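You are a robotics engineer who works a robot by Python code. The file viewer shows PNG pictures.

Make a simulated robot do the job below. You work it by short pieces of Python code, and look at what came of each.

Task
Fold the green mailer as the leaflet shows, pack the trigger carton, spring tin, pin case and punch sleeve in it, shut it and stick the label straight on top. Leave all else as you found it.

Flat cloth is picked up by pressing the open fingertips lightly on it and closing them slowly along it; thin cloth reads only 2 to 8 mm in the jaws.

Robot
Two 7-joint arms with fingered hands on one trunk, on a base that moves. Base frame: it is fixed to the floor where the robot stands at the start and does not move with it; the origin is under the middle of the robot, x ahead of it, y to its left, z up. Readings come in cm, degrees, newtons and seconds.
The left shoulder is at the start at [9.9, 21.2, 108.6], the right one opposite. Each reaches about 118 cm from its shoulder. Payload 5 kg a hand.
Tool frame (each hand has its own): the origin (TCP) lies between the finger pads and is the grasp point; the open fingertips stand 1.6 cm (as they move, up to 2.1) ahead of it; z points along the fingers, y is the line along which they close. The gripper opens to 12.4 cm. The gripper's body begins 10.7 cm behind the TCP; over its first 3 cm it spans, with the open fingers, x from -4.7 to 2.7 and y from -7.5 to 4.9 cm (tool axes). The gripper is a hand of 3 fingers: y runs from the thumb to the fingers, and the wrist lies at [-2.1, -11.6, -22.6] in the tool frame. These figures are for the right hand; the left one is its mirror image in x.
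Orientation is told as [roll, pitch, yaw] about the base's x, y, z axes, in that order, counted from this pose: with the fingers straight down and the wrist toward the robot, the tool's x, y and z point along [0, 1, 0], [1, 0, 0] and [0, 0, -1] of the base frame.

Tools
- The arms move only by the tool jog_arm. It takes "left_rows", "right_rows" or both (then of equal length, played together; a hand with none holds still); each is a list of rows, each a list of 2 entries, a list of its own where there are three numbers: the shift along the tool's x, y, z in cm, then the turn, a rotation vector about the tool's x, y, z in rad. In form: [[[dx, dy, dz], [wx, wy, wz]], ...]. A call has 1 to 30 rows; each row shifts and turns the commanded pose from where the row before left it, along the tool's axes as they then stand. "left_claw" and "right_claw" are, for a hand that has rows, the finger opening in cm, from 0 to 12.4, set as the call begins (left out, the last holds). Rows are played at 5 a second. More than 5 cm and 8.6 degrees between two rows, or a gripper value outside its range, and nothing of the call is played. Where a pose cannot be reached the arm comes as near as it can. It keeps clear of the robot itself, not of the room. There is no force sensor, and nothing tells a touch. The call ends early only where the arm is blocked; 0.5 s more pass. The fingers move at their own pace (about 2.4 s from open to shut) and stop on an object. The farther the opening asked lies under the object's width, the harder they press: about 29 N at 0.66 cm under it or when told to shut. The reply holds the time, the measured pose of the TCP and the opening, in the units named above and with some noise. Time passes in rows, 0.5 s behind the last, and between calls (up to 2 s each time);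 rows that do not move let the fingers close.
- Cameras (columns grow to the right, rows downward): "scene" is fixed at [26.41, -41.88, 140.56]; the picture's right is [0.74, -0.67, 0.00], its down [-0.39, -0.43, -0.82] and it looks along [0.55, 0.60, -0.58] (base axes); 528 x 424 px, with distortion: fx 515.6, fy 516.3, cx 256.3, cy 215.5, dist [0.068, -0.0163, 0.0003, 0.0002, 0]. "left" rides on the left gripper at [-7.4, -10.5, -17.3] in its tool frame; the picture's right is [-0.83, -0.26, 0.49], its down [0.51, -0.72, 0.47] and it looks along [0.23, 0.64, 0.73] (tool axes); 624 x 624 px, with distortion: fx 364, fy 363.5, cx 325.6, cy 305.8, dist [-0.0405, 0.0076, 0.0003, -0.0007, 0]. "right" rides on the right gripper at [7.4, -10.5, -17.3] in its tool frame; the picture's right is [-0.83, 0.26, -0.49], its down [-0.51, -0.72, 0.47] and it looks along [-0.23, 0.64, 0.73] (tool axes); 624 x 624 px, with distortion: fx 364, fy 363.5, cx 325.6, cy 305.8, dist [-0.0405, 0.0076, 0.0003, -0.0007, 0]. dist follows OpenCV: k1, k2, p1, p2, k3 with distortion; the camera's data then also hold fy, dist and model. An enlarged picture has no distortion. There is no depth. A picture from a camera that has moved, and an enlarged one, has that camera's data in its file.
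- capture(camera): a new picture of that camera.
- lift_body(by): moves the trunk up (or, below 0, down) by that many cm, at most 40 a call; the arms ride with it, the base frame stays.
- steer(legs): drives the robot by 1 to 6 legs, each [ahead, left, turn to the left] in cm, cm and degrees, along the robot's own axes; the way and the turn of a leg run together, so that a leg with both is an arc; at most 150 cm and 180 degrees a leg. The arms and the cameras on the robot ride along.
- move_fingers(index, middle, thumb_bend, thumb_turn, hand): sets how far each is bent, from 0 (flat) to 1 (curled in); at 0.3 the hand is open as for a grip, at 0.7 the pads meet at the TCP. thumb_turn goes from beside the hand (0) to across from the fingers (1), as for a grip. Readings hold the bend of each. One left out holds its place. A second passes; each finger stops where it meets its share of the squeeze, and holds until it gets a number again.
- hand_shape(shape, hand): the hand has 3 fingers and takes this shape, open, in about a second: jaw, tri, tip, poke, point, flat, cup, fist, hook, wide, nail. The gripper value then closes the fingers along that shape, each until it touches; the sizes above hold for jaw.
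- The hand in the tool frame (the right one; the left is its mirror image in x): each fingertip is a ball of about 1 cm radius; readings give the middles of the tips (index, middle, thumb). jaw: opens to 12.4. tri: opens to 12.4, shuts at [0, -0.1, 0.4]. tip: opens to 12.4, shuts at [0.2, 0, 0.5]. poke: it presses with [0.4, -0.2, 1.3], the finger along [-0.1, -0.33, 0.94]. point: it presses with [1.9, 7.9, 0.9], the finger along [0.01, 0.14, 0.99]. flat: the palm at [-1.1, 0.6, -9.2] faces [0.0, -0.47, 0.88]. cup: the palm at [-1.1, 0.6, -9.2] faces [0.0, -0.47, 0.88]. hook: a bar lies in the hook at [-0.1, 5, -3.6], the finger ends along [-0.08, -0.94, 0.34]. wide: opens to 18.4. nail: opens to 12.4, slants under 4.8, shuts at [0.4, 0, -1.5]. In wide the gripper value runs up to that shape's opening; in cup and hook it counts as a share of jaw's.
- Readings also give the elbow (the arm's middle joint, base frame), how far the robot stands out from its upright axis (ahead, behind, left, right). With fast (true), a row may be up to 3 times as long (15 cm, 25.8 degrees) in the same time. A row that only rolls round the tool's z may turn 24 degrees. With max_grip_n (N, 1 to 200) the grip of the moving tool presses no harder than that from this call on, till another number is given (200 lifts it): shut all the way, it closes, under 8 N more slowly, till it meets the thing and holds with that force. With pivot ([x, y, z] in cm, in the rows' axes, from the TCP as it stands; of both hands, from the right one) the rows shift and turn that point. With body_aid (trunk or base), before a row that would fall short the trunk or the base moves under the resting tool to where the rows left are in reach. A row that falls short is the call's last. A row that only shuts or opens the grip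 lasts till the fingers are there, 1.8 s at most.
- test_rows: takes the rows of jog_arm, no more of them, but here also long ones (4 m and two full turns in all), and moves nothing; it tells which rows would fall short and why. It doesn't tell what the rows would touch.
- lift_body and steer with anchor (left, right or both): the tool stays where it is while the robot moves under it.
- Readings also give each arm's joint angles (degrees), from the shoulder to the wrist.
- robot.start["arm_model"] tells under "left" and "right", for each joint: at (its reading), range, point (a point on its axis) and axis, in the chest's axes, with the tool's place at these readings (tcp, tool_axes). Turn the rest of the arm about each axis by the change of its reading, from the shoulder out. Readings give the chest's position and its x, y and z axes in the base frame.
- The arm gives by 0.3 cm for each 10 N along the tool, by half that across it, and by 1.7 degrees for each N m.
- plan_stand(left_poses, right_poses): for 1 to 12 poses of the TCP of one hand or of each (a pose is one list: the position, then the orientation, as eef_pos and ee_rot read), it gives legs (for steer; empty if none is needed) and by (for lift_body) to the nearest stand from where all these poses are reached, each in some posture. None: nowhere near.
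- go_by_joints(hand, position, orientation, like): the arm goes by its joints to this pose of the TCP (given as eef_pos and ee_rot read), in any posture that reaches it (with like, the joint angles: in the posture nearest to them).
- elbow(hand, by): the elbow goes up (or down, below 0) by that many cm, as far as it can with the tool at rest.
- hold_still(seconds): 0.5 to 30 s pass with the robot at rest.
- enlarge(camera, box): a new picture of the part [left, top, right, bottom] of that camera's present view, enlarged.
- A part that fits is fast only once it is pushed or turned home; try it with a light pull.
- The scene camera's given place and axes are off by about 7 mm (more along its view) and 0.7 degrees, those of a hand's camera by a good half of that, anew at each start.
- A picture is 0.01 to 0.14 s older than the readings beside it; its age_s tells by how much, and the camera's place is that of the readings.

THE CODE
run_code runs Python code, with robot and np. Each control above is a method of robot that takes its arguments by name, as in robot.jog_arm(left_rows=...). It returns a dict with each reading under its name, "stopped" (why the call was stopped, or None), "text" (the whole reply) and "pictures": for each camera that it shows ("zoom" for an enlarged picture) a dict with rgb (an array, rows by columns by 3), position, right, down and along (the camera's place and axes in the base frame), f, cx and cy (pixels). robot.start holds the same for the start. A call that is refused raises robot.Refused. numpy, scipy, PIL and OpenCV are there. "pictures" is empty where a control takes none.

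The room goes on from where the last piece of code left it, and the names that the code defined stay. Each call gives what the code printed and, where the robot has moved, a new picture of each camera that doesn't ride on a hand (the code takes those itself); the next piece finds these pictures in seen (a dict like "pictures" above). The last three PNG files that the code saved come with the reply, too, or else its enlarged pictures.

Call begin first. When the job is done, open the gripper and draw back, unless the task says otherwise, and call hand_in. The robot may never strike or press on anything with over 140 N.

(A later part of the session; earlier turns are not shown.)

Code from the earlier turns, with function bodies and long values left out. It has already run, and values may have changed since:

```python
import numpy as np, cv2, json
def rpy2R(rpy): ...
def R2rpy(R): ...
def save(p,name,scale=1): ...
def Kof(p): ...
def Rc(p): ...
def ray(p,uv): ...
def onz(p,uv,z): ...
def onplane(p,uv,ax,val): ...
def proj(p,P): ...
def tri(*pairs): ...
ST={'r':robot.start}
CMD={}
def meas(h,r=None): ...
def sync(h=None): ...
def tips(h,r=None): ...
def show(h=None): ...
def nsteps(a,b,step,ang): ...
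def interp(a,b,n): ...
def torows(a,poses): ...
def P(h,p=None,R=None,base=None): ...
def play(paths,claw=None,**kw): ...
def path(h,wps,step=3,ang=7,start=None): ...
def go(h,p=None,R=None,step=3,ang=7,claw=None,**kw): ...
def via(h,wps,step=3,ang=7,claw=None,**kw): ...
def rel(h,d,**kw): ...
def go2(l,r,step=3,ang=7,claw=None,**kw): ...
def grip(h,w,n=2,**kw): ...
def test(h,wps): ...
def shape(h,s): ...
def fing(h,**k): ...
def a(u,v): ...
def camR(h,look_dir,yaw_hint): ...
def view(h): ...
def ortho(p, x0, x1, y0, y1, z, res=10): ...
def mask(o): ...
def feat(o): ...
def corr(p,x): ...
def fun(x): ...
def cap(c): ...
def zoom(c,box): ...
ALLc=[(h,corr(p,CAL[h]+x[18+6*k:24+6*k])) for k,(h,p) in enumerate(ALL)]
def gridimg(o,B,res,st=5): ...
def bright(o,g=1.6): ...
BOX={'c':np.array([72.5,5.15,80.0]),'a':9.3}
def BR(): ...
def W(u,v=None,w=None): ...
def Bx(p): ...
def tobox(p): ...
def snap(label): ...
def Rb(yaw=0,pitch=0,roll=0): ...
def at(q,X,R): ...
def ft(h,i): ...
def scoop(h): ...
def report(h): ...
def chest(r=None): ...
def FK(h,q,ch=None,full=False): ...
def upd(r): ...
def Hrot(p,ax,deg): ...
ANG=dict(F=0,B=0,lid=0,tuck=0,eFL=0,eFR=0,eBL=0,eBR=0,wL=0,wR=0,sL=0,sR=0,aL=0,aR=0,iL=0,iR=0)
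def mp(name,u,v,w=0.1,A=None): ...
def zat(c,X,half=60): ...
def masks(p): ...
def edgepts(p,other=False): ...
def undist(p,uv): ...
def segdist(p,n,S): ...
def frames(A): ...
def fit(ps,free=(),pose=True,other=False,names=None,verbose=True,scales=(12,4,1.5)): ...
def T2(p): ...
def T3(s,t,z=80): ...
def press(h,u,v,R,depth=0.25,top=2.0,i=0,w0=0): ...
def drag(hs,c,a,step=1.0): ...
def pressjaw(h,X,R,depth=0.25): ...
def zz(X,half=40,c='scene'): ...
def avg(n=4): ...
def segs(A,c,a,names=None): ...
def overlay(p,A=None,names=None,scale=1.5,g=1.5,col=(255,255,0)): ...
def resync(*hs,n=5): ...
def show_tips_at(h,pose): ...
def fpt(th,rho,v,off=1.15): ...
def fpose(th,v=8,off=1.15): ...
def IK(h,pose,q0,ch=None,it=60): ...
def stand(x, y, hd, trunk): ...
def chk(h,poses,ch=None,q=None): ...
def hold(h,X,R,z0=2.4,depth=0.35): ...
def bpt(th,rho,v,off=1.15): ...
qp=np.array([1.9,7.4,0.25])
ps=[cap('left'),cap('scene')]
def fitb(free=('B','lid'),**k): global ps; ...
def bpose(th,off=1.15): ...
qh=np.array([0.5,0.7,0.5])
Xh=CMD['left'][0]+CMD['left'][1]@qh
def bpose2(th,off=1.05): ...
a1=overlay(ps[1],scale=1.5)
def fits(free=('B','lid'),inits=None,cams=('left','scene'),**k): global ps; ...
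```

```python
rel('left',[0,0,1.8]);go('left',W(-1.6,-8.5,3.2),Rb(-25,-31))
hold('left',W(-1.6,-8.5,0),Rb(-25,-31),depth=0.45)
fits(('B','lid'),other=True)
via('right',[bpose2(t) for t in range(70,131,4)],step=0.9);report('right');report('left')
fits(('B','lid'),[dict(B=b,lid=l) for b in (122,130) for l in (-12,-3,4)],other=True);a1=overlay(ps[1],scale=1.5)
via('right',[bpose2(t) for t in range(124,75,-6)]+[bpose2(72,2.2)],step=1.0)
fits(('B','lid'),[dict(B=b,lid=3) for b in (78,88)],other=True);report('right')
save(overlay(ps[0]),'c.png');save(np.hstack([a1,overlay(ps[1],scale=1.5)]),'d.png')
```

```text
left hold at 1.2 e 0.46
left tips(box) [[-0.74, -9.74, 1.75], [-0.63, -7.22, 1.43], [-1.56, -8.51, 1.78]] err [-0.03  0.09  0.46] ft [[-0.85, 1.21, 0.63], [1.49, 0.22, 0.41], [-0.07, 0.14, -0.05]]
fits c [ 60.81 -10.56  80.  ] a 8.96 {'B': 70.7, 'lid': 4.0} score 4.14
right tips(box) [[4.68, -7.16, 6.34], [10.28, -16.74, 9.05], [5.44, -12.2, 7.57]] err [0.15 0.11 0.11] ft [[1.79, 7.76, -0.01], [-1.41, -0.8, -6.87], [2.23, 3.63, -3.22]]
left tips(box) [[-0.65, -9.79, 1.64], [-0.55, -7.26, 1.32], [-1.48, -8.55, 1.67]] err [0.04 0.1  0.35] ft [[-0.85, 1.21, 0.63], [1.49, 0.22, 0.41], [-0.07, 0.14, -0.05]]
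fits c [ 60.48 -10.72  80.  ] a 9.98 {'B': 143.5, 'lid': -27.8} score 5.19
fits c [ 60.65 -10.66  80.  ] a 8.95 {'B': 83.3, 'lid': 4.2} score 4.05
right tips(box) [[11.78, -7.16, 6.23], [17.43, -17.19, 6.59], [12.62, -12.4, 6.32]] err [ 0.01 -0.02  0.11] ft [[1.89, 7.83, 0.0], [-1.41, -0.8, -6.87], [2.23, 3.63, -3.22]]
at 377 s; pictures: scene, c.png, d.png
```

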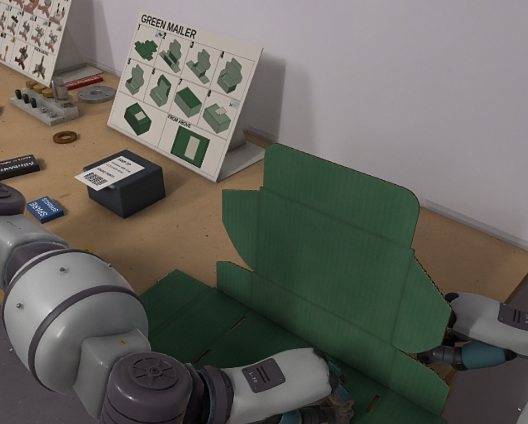

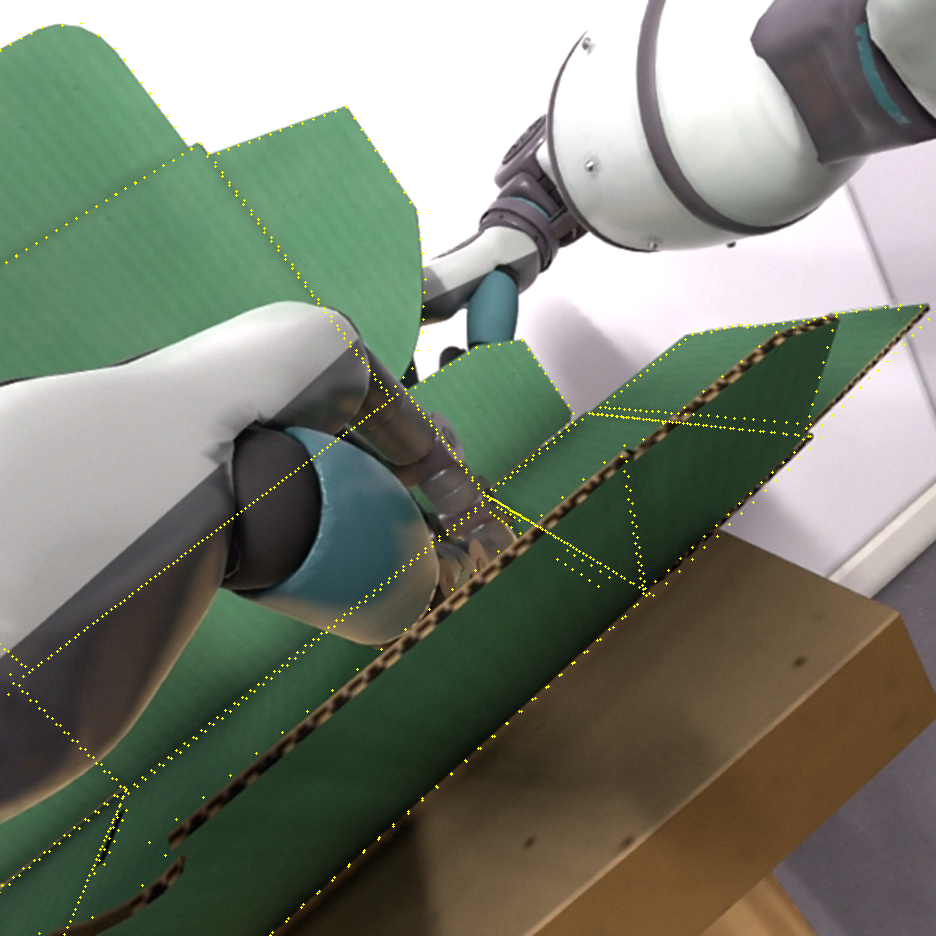

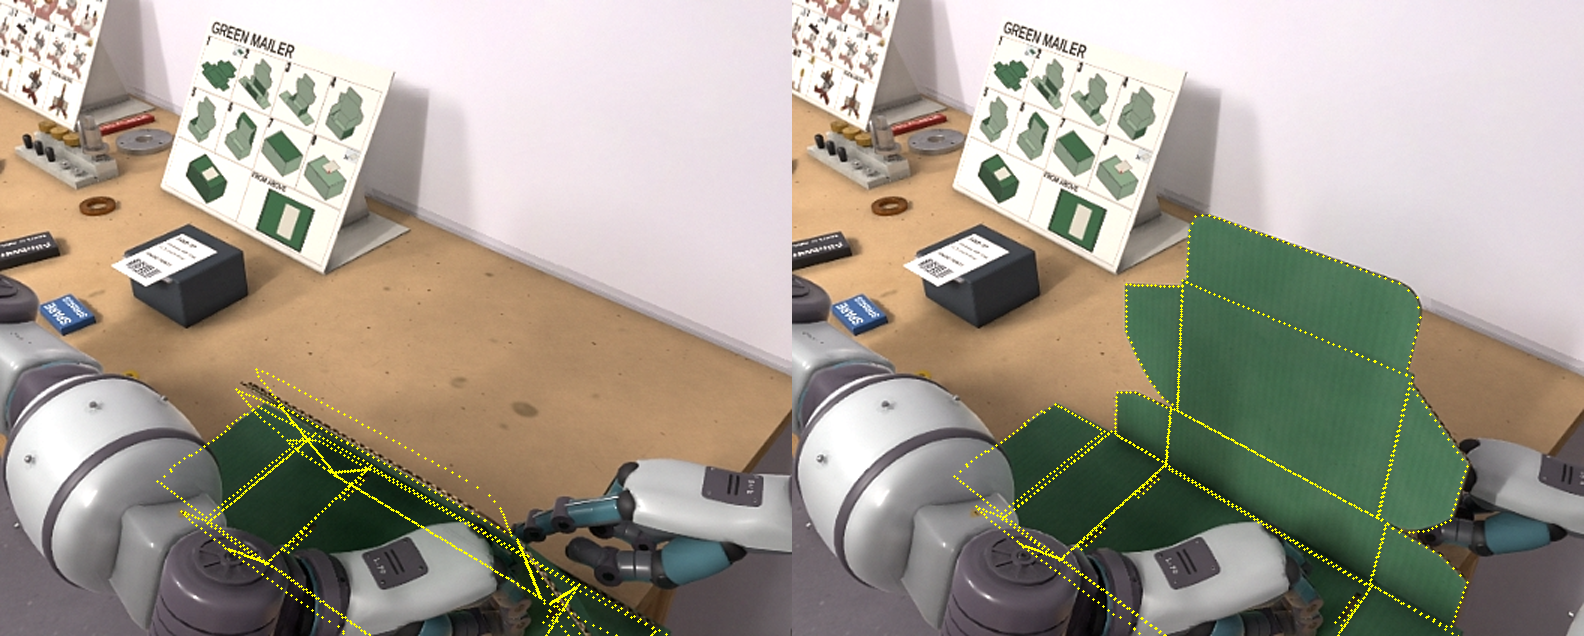

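```python
via('right',[bpose2(t) for t in range(80,133,4)]+[bpose2(135)],step=0.9);report('right');report('left')
def angB(h='right',i=0):
    p=Bx(tips(h))[i];d=np.array([p[0]-7.75,p[2]-0.15]);return np.degrees(np.arctan2(d[1],d[0])+np.arcsin(1.15/np.linalg.norm(d)))
print(angB())
via('right',[bpose2(t) for t in range(128,79,-6)]+[bpose2(76,2.2)],step=1.0)
fits(('B','lid','wR'),[dict(B=b,lid=3) for b in (84,90)],other=True);report('right')
save(overlay(ps[1],scale=2),'d.png')
```

```text
right tips(box) [[4.23, -7.35, 6.31], [9.71, -17.0, 8.94], [4.89, -12.42, 7.5]] err [ 0.1  -0.11  0.33] ft [[1.72, 7.76, -0.02], [-1.41, -0.8, -6.87], [2.23, 3.63, -3.22]]
left tips(box) [[-0.52, -9.77, 1.65], [-0.41, -7.24, 1.32], [-1.34, -8.53, 1.67]] err [0.01 0.05 0.35] ft [[-0.85, 1.21, 0.63], [1.49, 0.22, 0.41], [-0.07, 0.14, -0.05]]
129.093978178682
fits c [ 60.41 -10.65  80.  ] a 9.05 {'B': 91.6, 'lid': 4.6, 'wR': 24.2} score 4.22
right tips(box) [[11.58, -7.31, 6.2], [17.24, -17.3, 6.93], [12.46, -12.49, 6.53]] err [ 0.    0.11 -0.04] ft [[1.98, 7.73, 0.07], [-1.41, -0.8, -6.87], [2.23, 3.63, -3.22]]
at 384 s; pictures: scene, d.png
```

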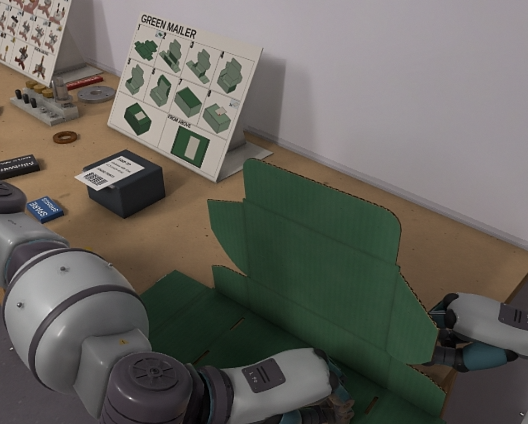

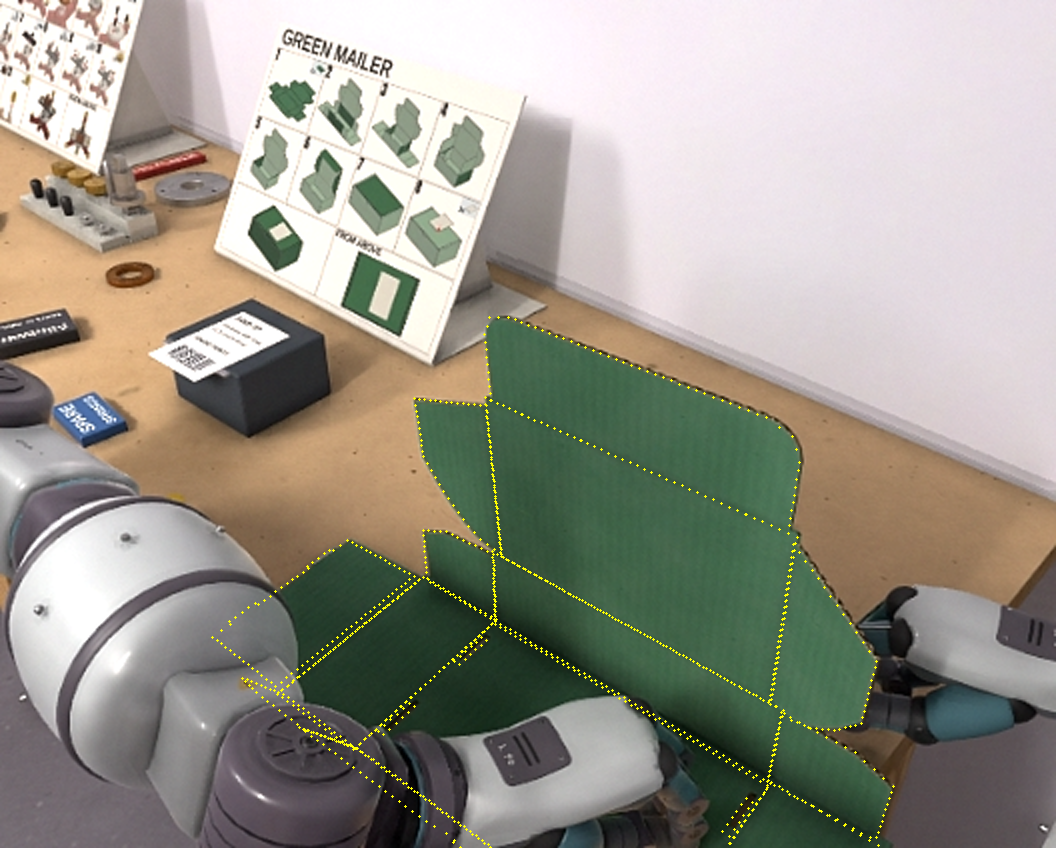

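```python
def onpanel(name,u,v,off,A=None): return W(mp(name,u,v,0.15+off,A))
via('right',[at(qp,W(13,-24,9),Rb(90,-35)),at(qp,W(6,-27,14),Rb(60,-35)),at(qp,W(-2,-20,16),Rb(35,-35))]);show('right')
A0=dict(ANG);RW=Rb(30,-38)
def wingpt(f):
    A=dict(B=A0['B']+f*(72-A0['B']),lid=A0['lid']+f*(-10-A0['lid']),wR=A0['wR']+f*(-8-A0['wR']))
    return onpanel('wR',23.3,-16.0,1.15,A),A
print(Bx(wingpt(0)[0]),Bx(wingpt(1)[0]))
go('right',*at(qp,wingpt(-0.12)[0],RW),step=1.5);show('right')
via('right',[at(qp,wingpt(f)[0],RW) for f in np.linspace(0,1,9)],step=0.8);report('right');report('left')
ANG.update(wingpt(1)[1]);fits(('B','lid','wR'),[{},dict(B=65,lid=-3,wR=5)],other=True);a1=overlay(ps[1],scale=1.5);a3=overlay(ps[0],scale=1.2)
via('right',[at(qp,wingpt(f)[0],RW) for f in np.linspace(1,-0.1,6)],step=1.5)
fits(('B','lid','wR'),[dict(B=b,lid=0,wR=15) for b in (80,90)],other=True)
save(np.hstack([a3,overlay(ps[0],scale=1.2)]),'c.png');save(np.hstack([a1,overlay(ps[1],scale=1.5)]),'d.png')
```

```text
STOPPED: stopped in row 16 (right hand): the arm was blocked; the commanded pose is now the measured one
NOTE: ['stopped in row 16 (right hand): the arm was blocked; the commanded pose is now the measured one']
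time_s: 387.2
left_eef_pos: [60.68, -19.12, 81.62]
left_ee_rot: [-0.1, -31.1, -15.7]
left_gripper_width: 0.0
left_shape: jaw
left_bend: [0.67, 0.72, 0.71, 1.0]
left_fingertips: [[-0.85, 1.21, 0.63], [1.49, 0.22, 0.41], [-0.07, 0.14, -0.05]]
left_joint angles: [95.5, 24.7, -91.5, 123.7, -5.0, -79.8, 82.6]
left_elbow: [39.99, 33.17, 94.42]
right_eef_pos: [62.37, -38.28, 91.44]
right_ee_rot: [-0.4, -34.6, 52.1]
right_gripper_width: 0.0
right_shape: point
right_bend: [0.28, 1.0, 1.0, 0.86]
right_fingertips: [[1.98, 7.73, 0.07], [-1.41, -0.8, -6.87], [2.23, 3.63, -3.22]]
right_joint angles: [27.6, 
right t 387.2 pos [ 62.37 -38.28  91.44] rpy [-0.4, -34.6, 52.1] w 0.0 err [0. 0. 0.] [0. 0. 0.] 
   J [27.6, 56.3, 14.5, 117.6, 101.3, -49.4, -38.6] elb [9.98, -69.46, 89.27] bend [0.28, 1.0, 1.0, 0.86]
[  3.61 -15.09  15.31] [ 13.4  -16.11  14.62]
STOPPED: stopped in row 5 (right hand): the arm was blocked; the commanded pose is now the measured one
NOTE: ['stopped in row 5 (right hand): the arm was blocked; the commanded pose is now the measured one']
time_s: 389.5
left_eef_pos: [60.6, -19.06, 81.69]
left_ee_rot: [-0.1, -30.9, -15.6]
left_gripper_width: 0.0
left_shape: jaw
left_bend: [0.66, 0.71, 0.7, 1.0]
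left_fingertips: [[-0.85, 1.21, 0.63], [1.55, 0.36, 0.37], [0.01, 0.2, 0.1]]
left_joint angles: [95.4, 24.7, -91.3, 123.8, -4.9, -79.9, 82.4]
left_elbow: [39.61, 32.81, 94.5]
right_eef_pos: [63.53, -33.56, 91.16]
right_ee_rot: [-0.3, -35.9, 44.6]
right_gripper_width: 0.0
right_shape: point
right_bend: [0.28, 1.0, 1.0, 0.86]
right_fingertips: [[1.98, 7.73, 0.07], [-1.41, -0.8, -6.87], [2.23, 3.63, -3.22]]
right_joint angles: [28.8, 56.0, 8
right t 389.5 pos [ 63.53 -33.56  91.16] rpy [-0.3, -35.9, 44.6] w 0.0 err [0. 0. 0.] [0. 0. 0.] 
   J [28.8, 56.0, 8.4, 123.6, 84.0, -40.2, -21.5] elb [10.73, -69.32, 88.49] bend [0.28, 1.0, 1.0, 0.86]
right tips(box) [[13.18, -15.97, 15.2], [5.38, -24.43, 15.39], [8.51, -18.4, 15.26]] err [-0.3  -0.04  0.22] ft [[1.98, 7.73, 0.07], [-1.41, -0.8, -6.87], [2.23, 3.63, -3.22]]
left tips(box) [[-0.4, -9.83, 1.82], [-0.18, -6.99, 1.45], [-0.85, -8.52, 1.82]] err [-0.02  0.21  0.54] ft [[-1.05, 1.19, 0.63], [1.62, 0.16, 0.43], [-0.05, 0.37, 0.13]]
fits c [ 62.   -11.32  80.  ] a 13.47 {'B': 67.5, 'lid': 0.7, 'wR': 19.8} score 4.15
fits c [ 61.89 -11.37  80.  ] a 13.83 {'B': 72.2, 'lid': 1.5, 'wR': 19.1} score 4.34
at 400 s; pictures: scene, c.png, d.png
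```

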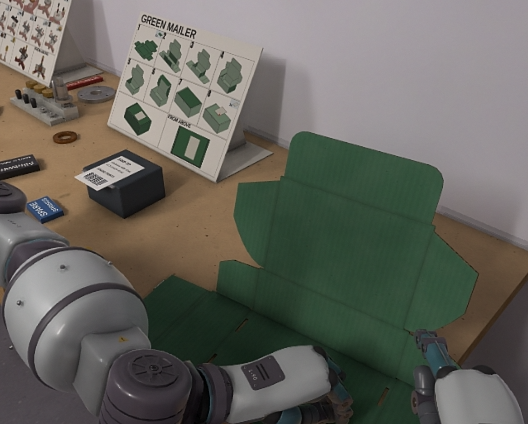

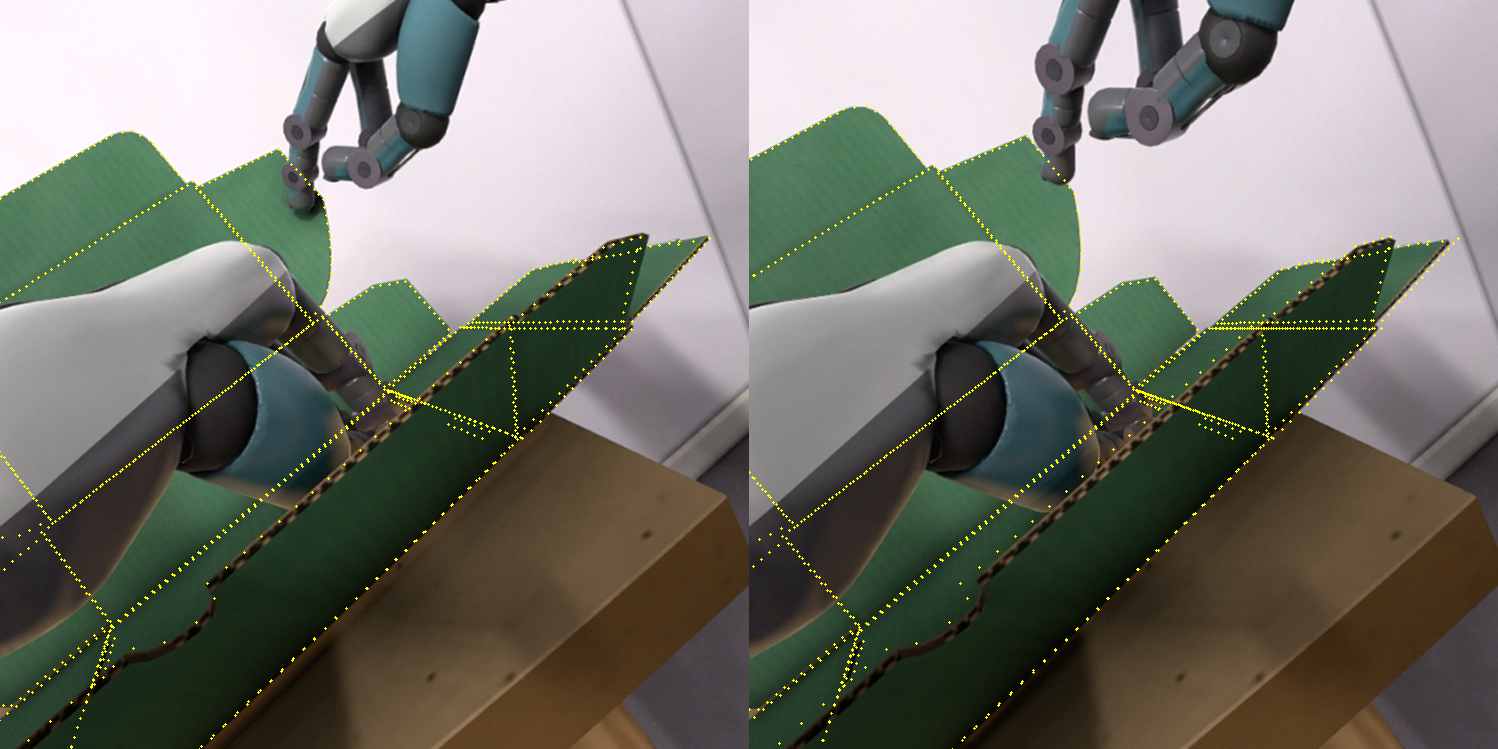

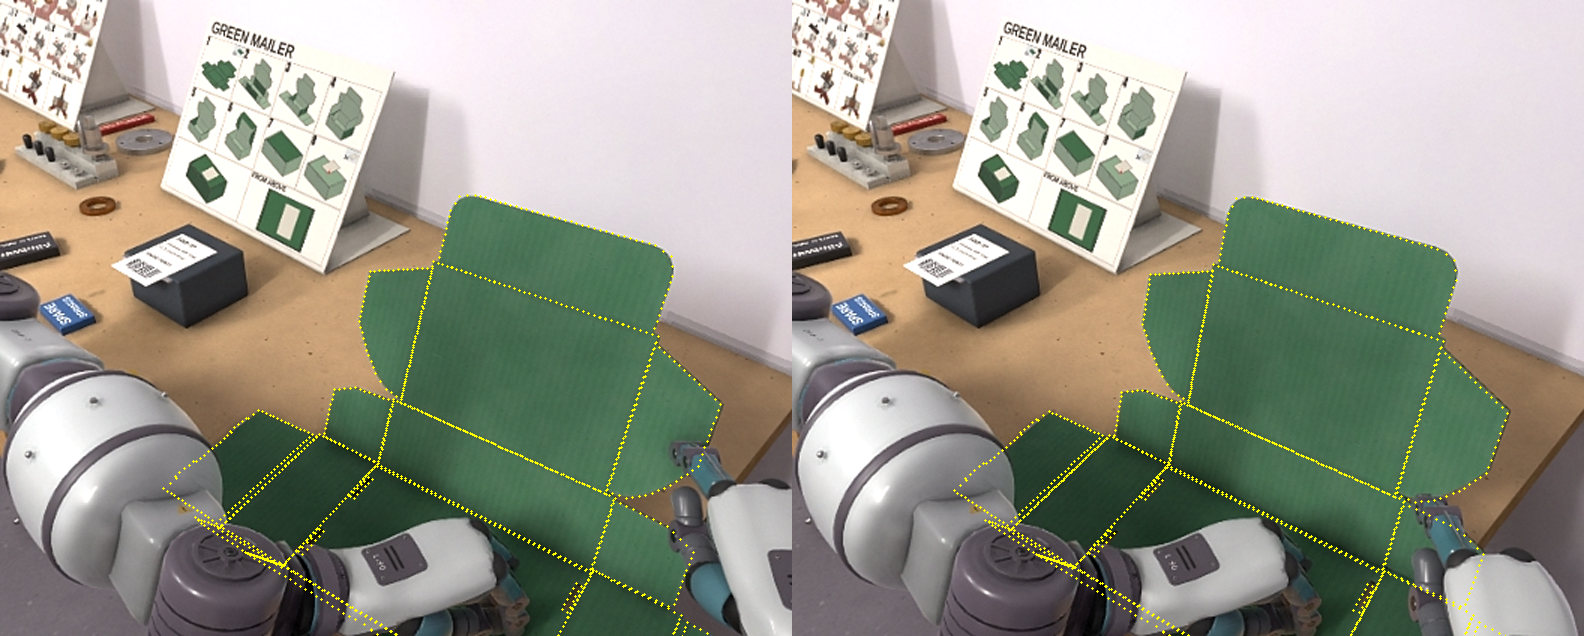

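```python
class Blocked(Exception): pass
def play(paths,claw=None,**kw):
    n=max(len(v) for v in paths.values())
    paths={h:list(v)+[v[-1]]*(n-len(v)) for h,v in paths.items()}
    for i in range(0,n,30):
        a=dict(kw)
        for h,v in paths.items():
            a[h+'_rows']=torows(CMD[h],v[i:i+30])
            if claw and h in claw and claw[h] is not None and i==0: a[h+'_claw']=claw[h]
        r=upd(robot.jog_arm(**a))
        for h,v in paths.items(): CMD[h]=v[i:i+30][-1]
        if r.get('stopped'):
            for h in paths: sync(h)
            show();raise Blocked(r['stopped'])
    return True
show()
def floorgrid(p,z=0,scale=1.5,xs=range(-80,101,20),ys=range(-120,141,20)):
    im=cv2.resize(bright(p['rgb'],1.8),None,fx=scale,fy=scale)
    for xx in xs:
        for yy in ys:
            Q=(np.array([xx,yy,z])-p['position'])@Rc(p)
            if np.hypot(Q[0],Q[1])<1.3*Q[2]:
                uv=proj(p,[xx,yy,z])[0]*scale;cv2.circle(im,(int(uv[0]),int(uv[1])),2,(255,255,0),-1);cv2.putText(im,f'{xx},{yy}',(int(uv[0]),int(uv[1])),0,.33,(255,255,0),1)
    return im
save(np.hstack([floorgrid(ALLc[6][1]),floorgrid(ALLc[5][1])]),'a.png')
```

```text
left t 400.1 pos [ 60.48 -19.14  81.93] rpy [-0.2, -31.1, -15.6] w 0.0 err [-0.09  0.11  0.73] [-0.2 -0.   0.3] 
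   J [95.4, 24.7, -91.3, 123.8, -4.8, -79.9, 82.5] elb [39.82, 33.2, 94.36] bend [0.67, 0.72, 0.7, 1.0]
right t 400.1 pos [ 64.31 -30.32  90.71] rpy [0.2, -38.1, 39.0] w 11.88 err [-0.32  0.11  0.05] [0.2 0.  0.1] 
   J [31.0, 52.2, 4.1, 126.6, 68.0, -38.0, -8.5] elb [11.27, -66.98, 85.95] bend [0.28, 1.0, 1.0, 0.86]
at 400 s; pictures: a.png
```

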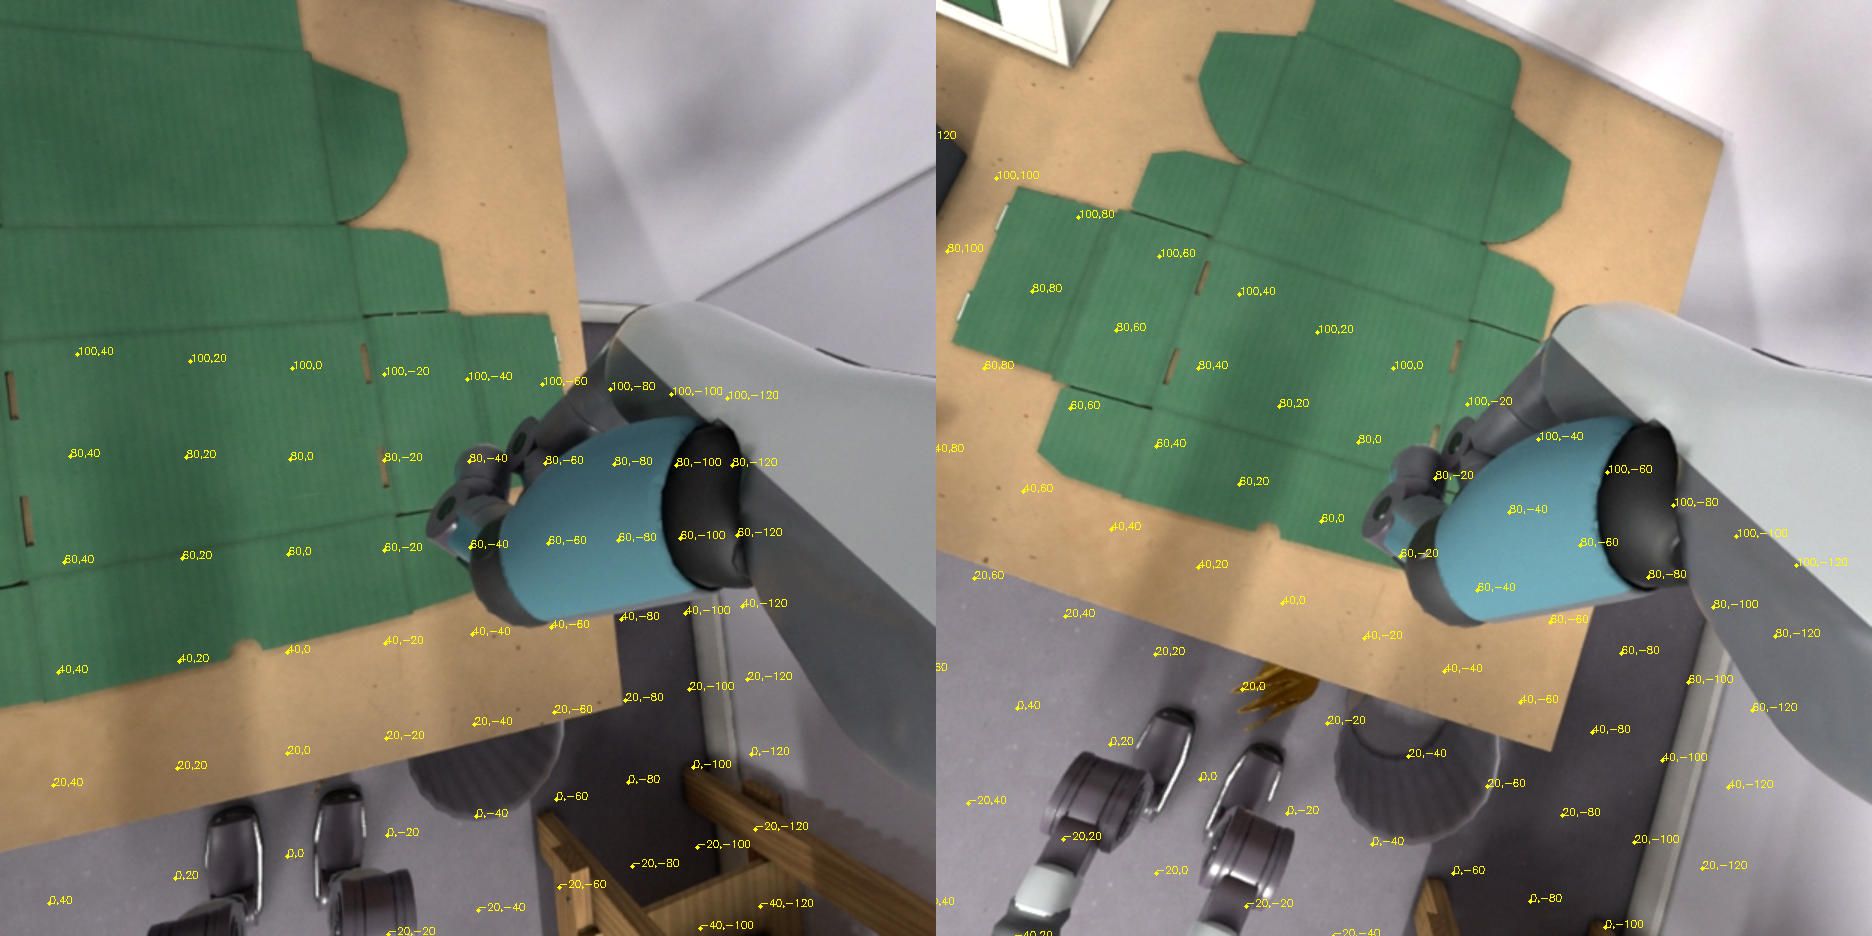

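```python
w=([76,-45,97],[0,-20,70]);chk('right',interp(CMD['right'],P('right',*w),4))
go('right',*w);show('right')
rel('left',[0,0,12]);
w=([45,-12,108],[0,10,-110]);test('left',[([50,-10,104],[0,0,-50]),w]);chk('left',[P('left',[50,-10,104],[0,0,-50]),P('left',*w)])
```

```text
right [ 39.  62.  -2. 117.  90. -40. -24.] e 0.0 elb [ 16. -71.  93.] wrist [ 54. -52. 105.]
   right [ 51.  63.  -8. 107. 103. -51. -38.] e 0.0 elb [ 20. -71.  95.] wrist [ 60. -56. 108.]
   right [ 64.  61. -14.  95. 108. -66. -47.] e 0.0 elb [ 25. -69.  96.] wrist [ 66. -60. 111.]
   right [ 77.  57. -20.  82. 109. -81. -54.] e 0.0 elb [ 30. -67.  98.] wrist [ 72. -63. 114.]
right t 404.3 pos [ 75.83 -45.07  96.96] rpy [0.2, -20.3, 70.3] w 11.88 err [-0.17 -0.07 -0.04] [0.3 0.1 0.4] 
   J [76.0, 54.8, -15.8, 81.7, 106.2, -83.4, -53.7] elb [30.76, -65.63, 97.07] bend [0.28, 1.0, 1.0, 0.86]
every row is in reach
left fingertips at the last pose, as now bent (base frame): [[43.6, -12.5, 107.8], [46.3, -12.5, 108.3], [44.7, -12.3, 108.6]]
   left [123.  38. -73. 130.  78. -73.  39.] e 0.0 elb [ 39.  43. 116.] wrist [ 44.   0. 127.]
   left [125.  28. -70. 117. 112. -83. -22.] e 0.0 elb [ 44.  36. 118.] wrist [ 50.  -6. 132.]
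at 407 s; pictures: scene
```

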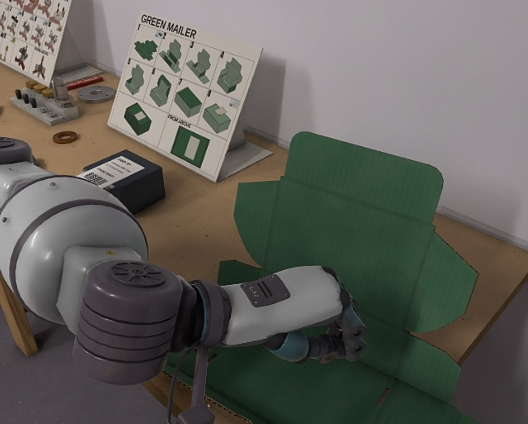

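```python
via('left',[([50,-10,104],[0,0,-50]),([45,-14,108],[0,5,-110])]);show('left')
F1=cap('left');save(floorgrid(F1),'a.png')
go('left',[48,-4,100],[0,-5,-100]);F2=cap('left');save(floorgrid(F2),'b.png')
```

```text
left t 411.3 pos [ 44.85 -13.83 108.74] rpy [0.4, 5.0, -109.5] w 0.0 err [-0.15  0.17  0.74] [-0.1 -0.4  0.5] 
   J [119.2, 25.6, -63.9, 116.9, 110.2, -83.3, -20.9] elb [44.24, 34.54, 114.43] bend [0.71, 0.72, 0.73, 1.0]
at 414 s; pictures: scene, a.png, b.png
```

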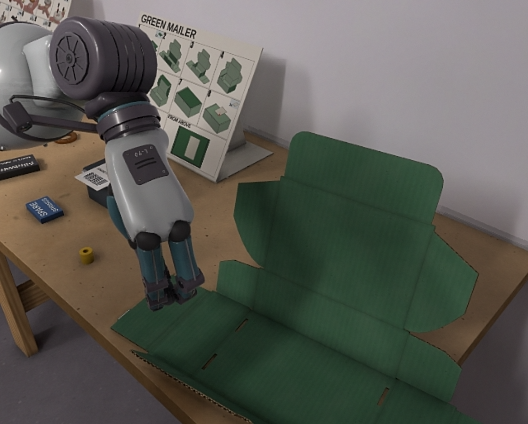

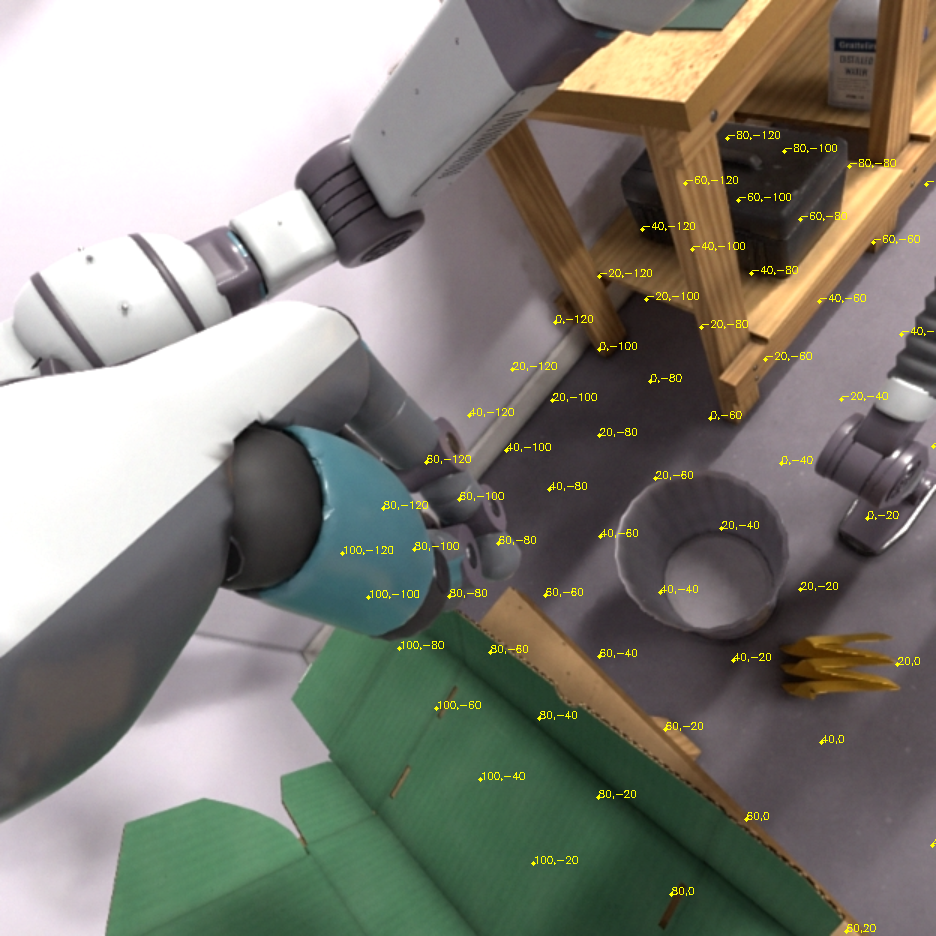

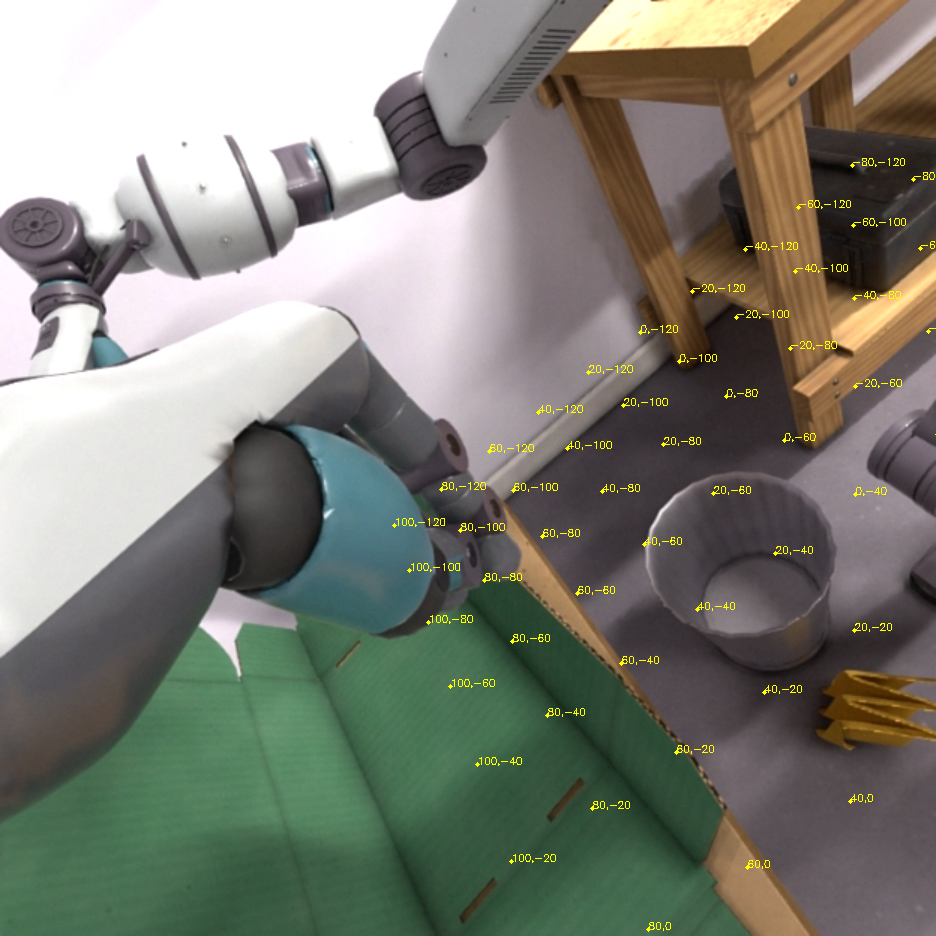

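```python
print(tri((F1,a(687,103)),(F2,a(750,47))), tri((F1,a(688,129)),(F2,a(751,78))))
BENCH=tri((F1,a(687,103)),(F2,a(750,47)))[0]
def benchdist(q=None,ch=None):
    q=ST['r']['right_joint angles'] if q is None else q
    pts=FK('right',q,ch,True)[2];S=np.r_[np.linspace(pts[1],pts[3],12),np.linspace(pts[3],pts[5],12)]
    return np.linalg.norm(np.maximum(S-BENCH,0),axis=1).min()
print(benchdist(),benchdist([27.6,56.3,14.5,117.6,101.3,-49.4,-38.6]),benchdist([31.0,52.2,4.1,126.6,68.0,-38.0,-8.5]))
go('left',[50,0,102],Rb(-40,-10));resync('left','right')
fits(('B','lid','wR','F','wL'),other=True);save(overlay(ps[0]),'c.png');save(overlay(ps[1],scale=2),'d.png')
```

```text
(array([ 35.08,  16.54, 117.84]), [4.4, 4.4]) (array([ 35.82,  15.82, 118.12]), [4.35, 4.35])
0.0 0.0 0.0
left resync [-0.21  0.03  0.66] [-0.2 -0.3  0.4] sd [0.04 0.1  0.02]
right resync [-0.22  0.01  0.12] [ 0.2 -0.1  0.2] sd [0.07 0.04 0.11]
fits c [ 61.99 -11.46  80.  ] a 14.39 {'B': 71.5, 'lid': 2.3, 'wR': 19.6, 'F': 55.0, 'wL': -1.0} score 2.89
at 423 s; pictures: scene, c.png, d.png
```

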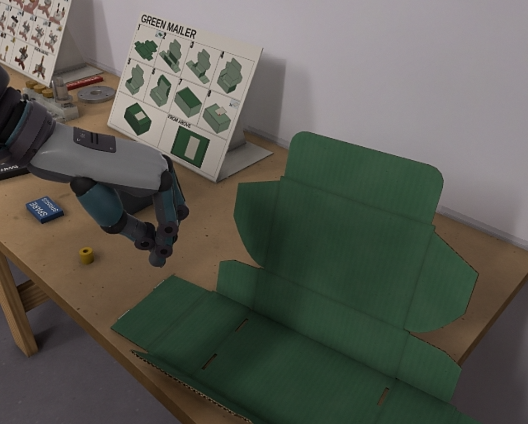

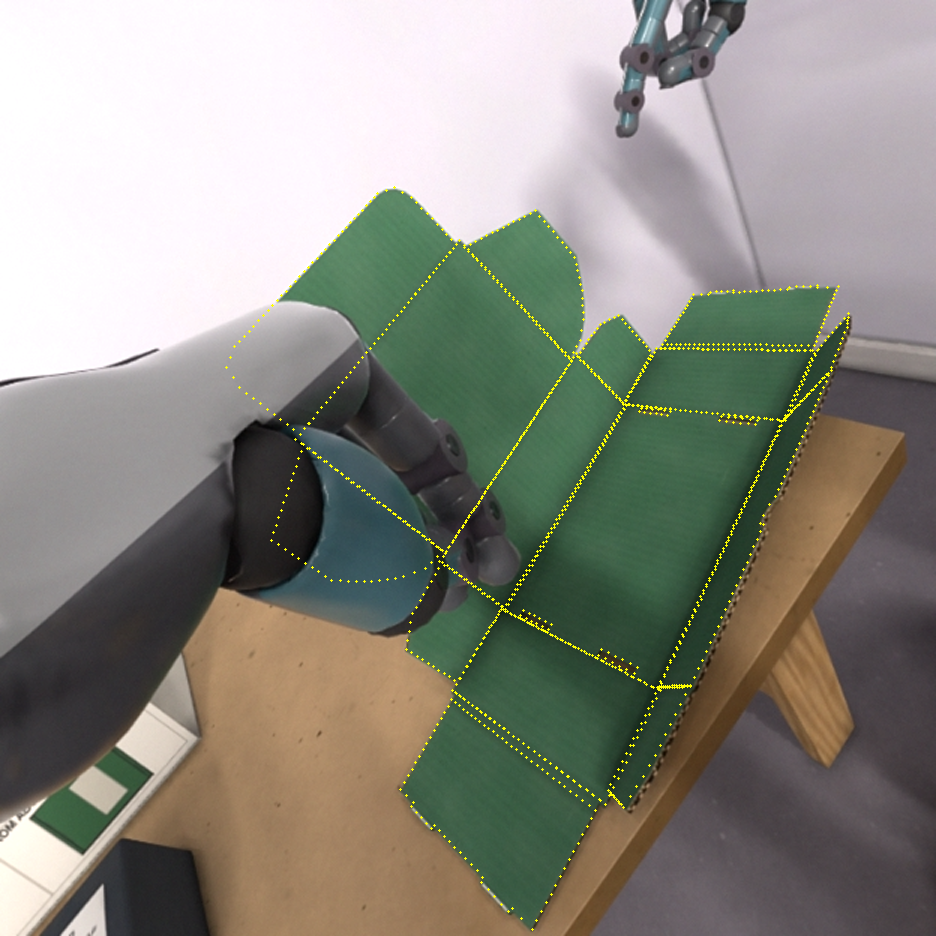

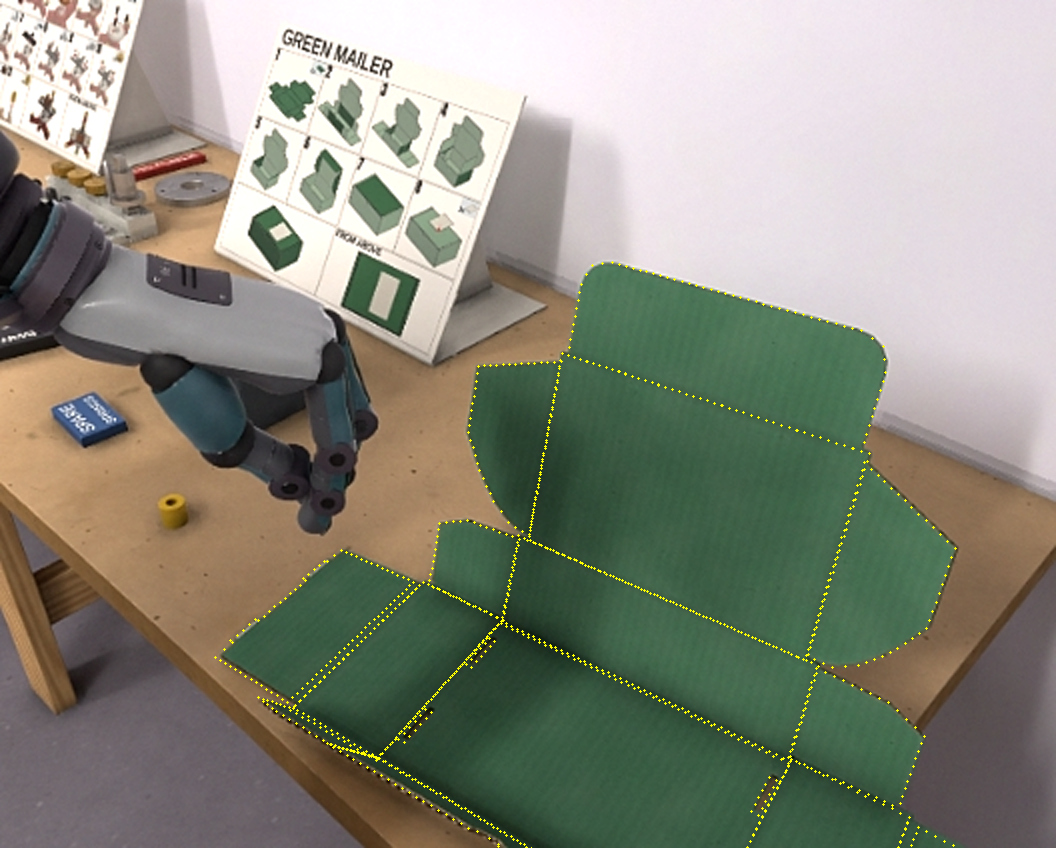

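```python
def px(u,v,sc=1.5): return ((u+0.5)/sc-0.5,(v+0.5)/sc-0.5)
print(tri((F1,px(687,103)),(F2,px(750,47))), tri((F1,px(688,129)),(F2,px(751,78))))
BENCH=tri((F1,px(687,103)),(F2,px(750,47)))[0]
print(benchdist(),benchdist([27.6,56.3,14.5,117.6,101.3,-49.4,-38.6]),benchdist([31.0,52.2,4.1,126.6,68.0,-38.0,-8.5]))
grip('left',5,3)
RP=Rb(-8,-20);Xg=fpt(ANG['F'],5.8,3,off=0)
chk('left',[(Xg-RP[:,2]*8,RP),(Xg,RP)])
via('left',[(Xg-RP[:,2]*8,RP),(Xg,RP)],step=2);show('left')
grip('left',0,4,max_grip_n=15);report('left')
rel('left',[0,0,0.5])
drag(['left'],T3(66,-7),6,step=1.0)
rel('left',[0,0,-0.5])
fits(('B','lid','F'),[{}],other=True,scales=(25,12,4,1.5));print(T2(BOX['c']));show('left')
save(overlay(ps[1],scale=2),'d.png')
```

```text
(array([  1.56, -45.13,  89.35]), [0.0, 0.0]) (array([  1.67, -45.69,  86.22]), [0.04, 0.04])
23.159366884612748 8.459158395525424 9.033500580387088
   left [ 129.   17. -104.  142.   37. -112.  121.] e 0.0 elb [ 47.  28. 119.] wrist [ 29. -12. 110.]
   left [ 125.   17. -112.  137.   28. -106.  122.] e 0.0 elb [ 47.  28. 115.] wrist [ 32. -11. 102.]
NOTE: ['left hand out of reach, approached as far as the arm can: row 2 (row 2: joint 4 at its end (1 is at the shoulder); short by 1.9 cm and 4.0 degrees)']
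left t 427.2 pos [ 49.83  -1.45 101.29] rpy [0.5, -11.2, -21.7] w 4.84 err [-0.68  9.86 16.39] [  1.7   8.7 -27.9] 
   J [110.7, 47.0, -65.9, 143.9, 52.9, -86.0, 64.2] elb [33.05, 48.75, 109.29] bend [0.54, 0.54, 0.55, 1.0]
left tips(box) [[-9.17, 11.42, 21.07], [-8.03, 13.58, 21.21], [-9.69, 12.85, 21.04]] err [-0.7   9.72 16.57] ft [[-0.85, 0.73, 0.55], [1.57, 0.41, 0.36], [0.0, -0.51, 0.34]]
fits c [ 62.16 -11.44  80.  ] a 14.34 {'B': 73.4, 'lid': 0.5, 'F': 55.0} score 2.11
[ 61.15 -15.96]
left t 434.3 pos [ 58.85   6.07 100.5 ] rpy [-0.7, -10.9, -30.1] w 0.0 err [ 3.85  6.39 15.6 ] [  1.9   9.  -28.2] 
   J [106.3, 57.0, -63.6, 130.1, 63.3, -65.7, 38.5] elb [26.15, 53.32, 108.93] bend [0.7, 0.71, 0.7, 1.0]
at 434 s; pictures: scene, d.png
```

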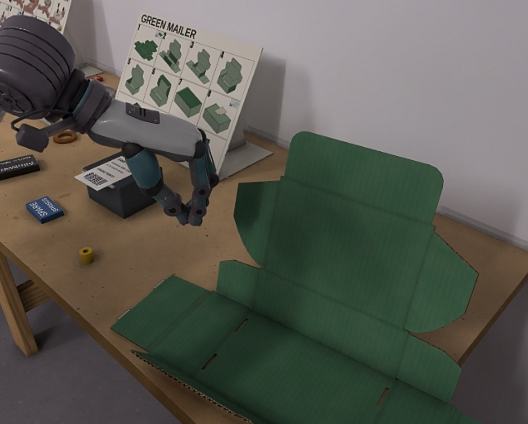

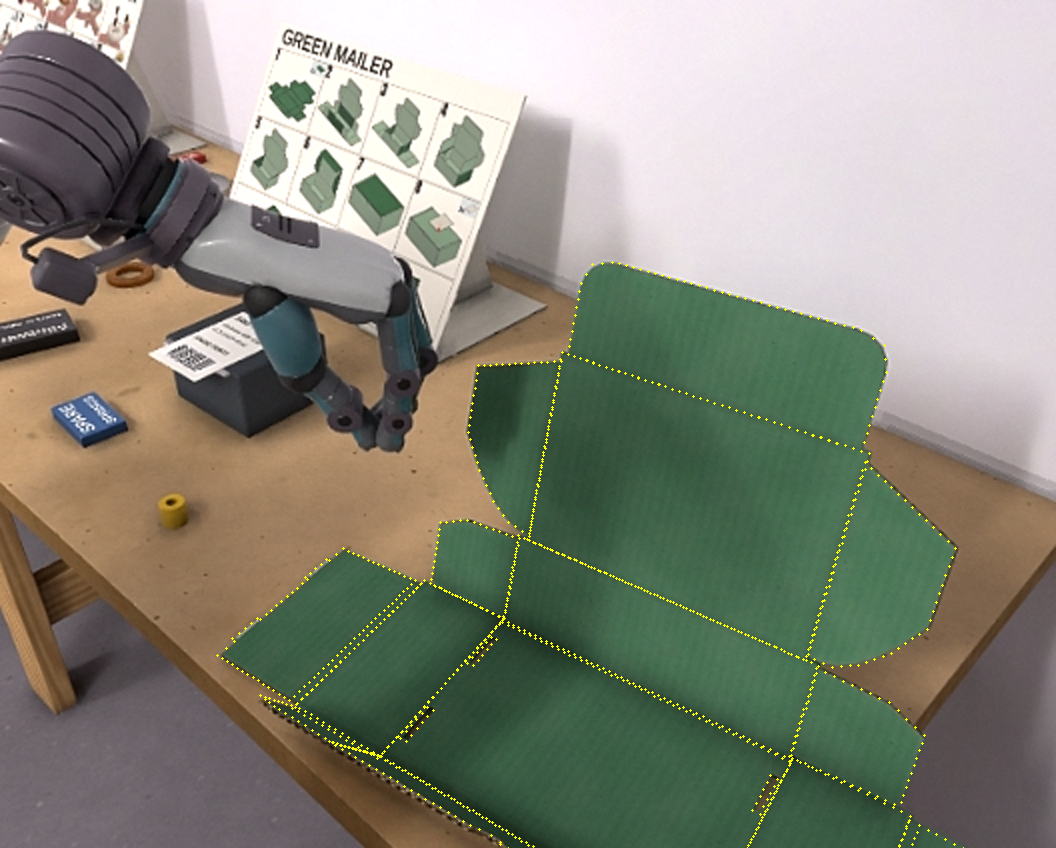

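```python
class Short(Exception): pass
def play(paths,claw=None,**kw):
    n=max(len(v) for v in paths.values())
    paths={h:list(v)+[v[-1]]*(n-len(v)) for h,v in paths.items()}
    for i in range(0,n,30):
        rows={h+'_rows':torows(CMD[h],v[i:i+30]) for h,v in paths.items()}
        t=robot.test_rows(**rows)['text']
        if 'every row is in reach' not in t: raise Short(t)
        if 'right' in paths:
            q=ST['r']['right_joint angles'];d0=benchdist();dm=d0
            for w in paths['right'][i:i+30][::-1][::3][::-1]:
                q,e=IK('right',w,q);dm=min(dm,benchdist(q))
            if dm<14 and dm<d0-0.3: raise Short('bench clearance %.1f'%dm)
        a=dict(kw);a.update(rows)
        for h in paths:
            if claw and h in claw and claw[h] is not None and i==0: a[h+'_claw']=claw[h]
        r=upd(robot.jog_arm(**a))
        for h,v in paths.items(): CMD[h]=v[i:i+30][-1]
        if r.get('stopped') or 'out of reach' in r['text']:
            for h in paths: sync(h)
            show();raise Blocked(r['stopped'])
        if benchdist()<15: print('WARN bench',benchdist())
    return True
sync('left')
go('right',[72,-48,104],[0,-15,60])
r=upd(robot.lift_body(by=5));r=upd(robot.steer(legs=[[-0.5,8,0]]));print(r['robot x, y, heading']);sync();show()
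grip('left',5,3);resync('left','right')
RP=Rb(-12,-20);Xg=fpt(ANG['F'],5.8,3,off=0)
via('left',[(Xg-RP[:,2]*7+[2,0,1],RP),(Xg-RP[:,2]*4,RP),(Xg,RP)],step=2);show('left');report('left')
save(overlay(cap('left')),'c.png')
```

```text
[-6.11, -1.64, 5.0]
left t 440.9 pos [ 57.74  13.64 105.51] rpy [-0.9, -11.2, -30.2] w 0.0 err [0. 0. 0.] [0. 0. 0.] 
   J [86.7, 48.5, -42.1, 129.1, 60.5, -78.1, 30.9] elb [26.18, 57.05, 103.68] bend [0.7, 0.71, 0.7, 1.0]
right t 440.9 pos [ 70.67 -40.5  108.96] rpy [-0.2, -15.0, 59.9] w 11.88 err [0. 0. 0.] [0. 0. 0.] 
   J [72.7, 56.8, -7.0, 90.3, 96.9, -87.7, -37.8] elb [27.62, -59.7, 102.84] bend [0.28, 1.0, 1.0, 0.86]
left resync [ 0.15  0.05 -0.  ] [-0.   0.1 -0. ] sd [0.06 0.07 0.04]
right resync [0.11 0.28 0.1 ] [-0. -0. -0.] sd [0.05 0.06 0.03]
left t 451.3 pos [ 50.72 -11.3   84.92] rpy [0.1, -20.2, 2.2] w 4.92 err [ 0.03 -0.02  0.02] [ 0.1 -0.2 -0.1] 
   J [71.3, 13.4, -75.4, 126.9, -12.2, -107.2, 69.7] elb [31.1, 30.89, 84.77] bend [0.54, 0.54, 0.54, 1.0]
left tips(box) [[-7.94, 1.38, 5.65], [-7.39, 3.75, 5.64], [-14.2, 3.67, 3.4]] err [ 0.03 -0.02  0.02] ft [[-0.9, 3.42, 0.48], [1.53, 3.45, 0.5], [0.02, -3.56, 0.31]]
at 451 s; pictures: scene, c.png
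```

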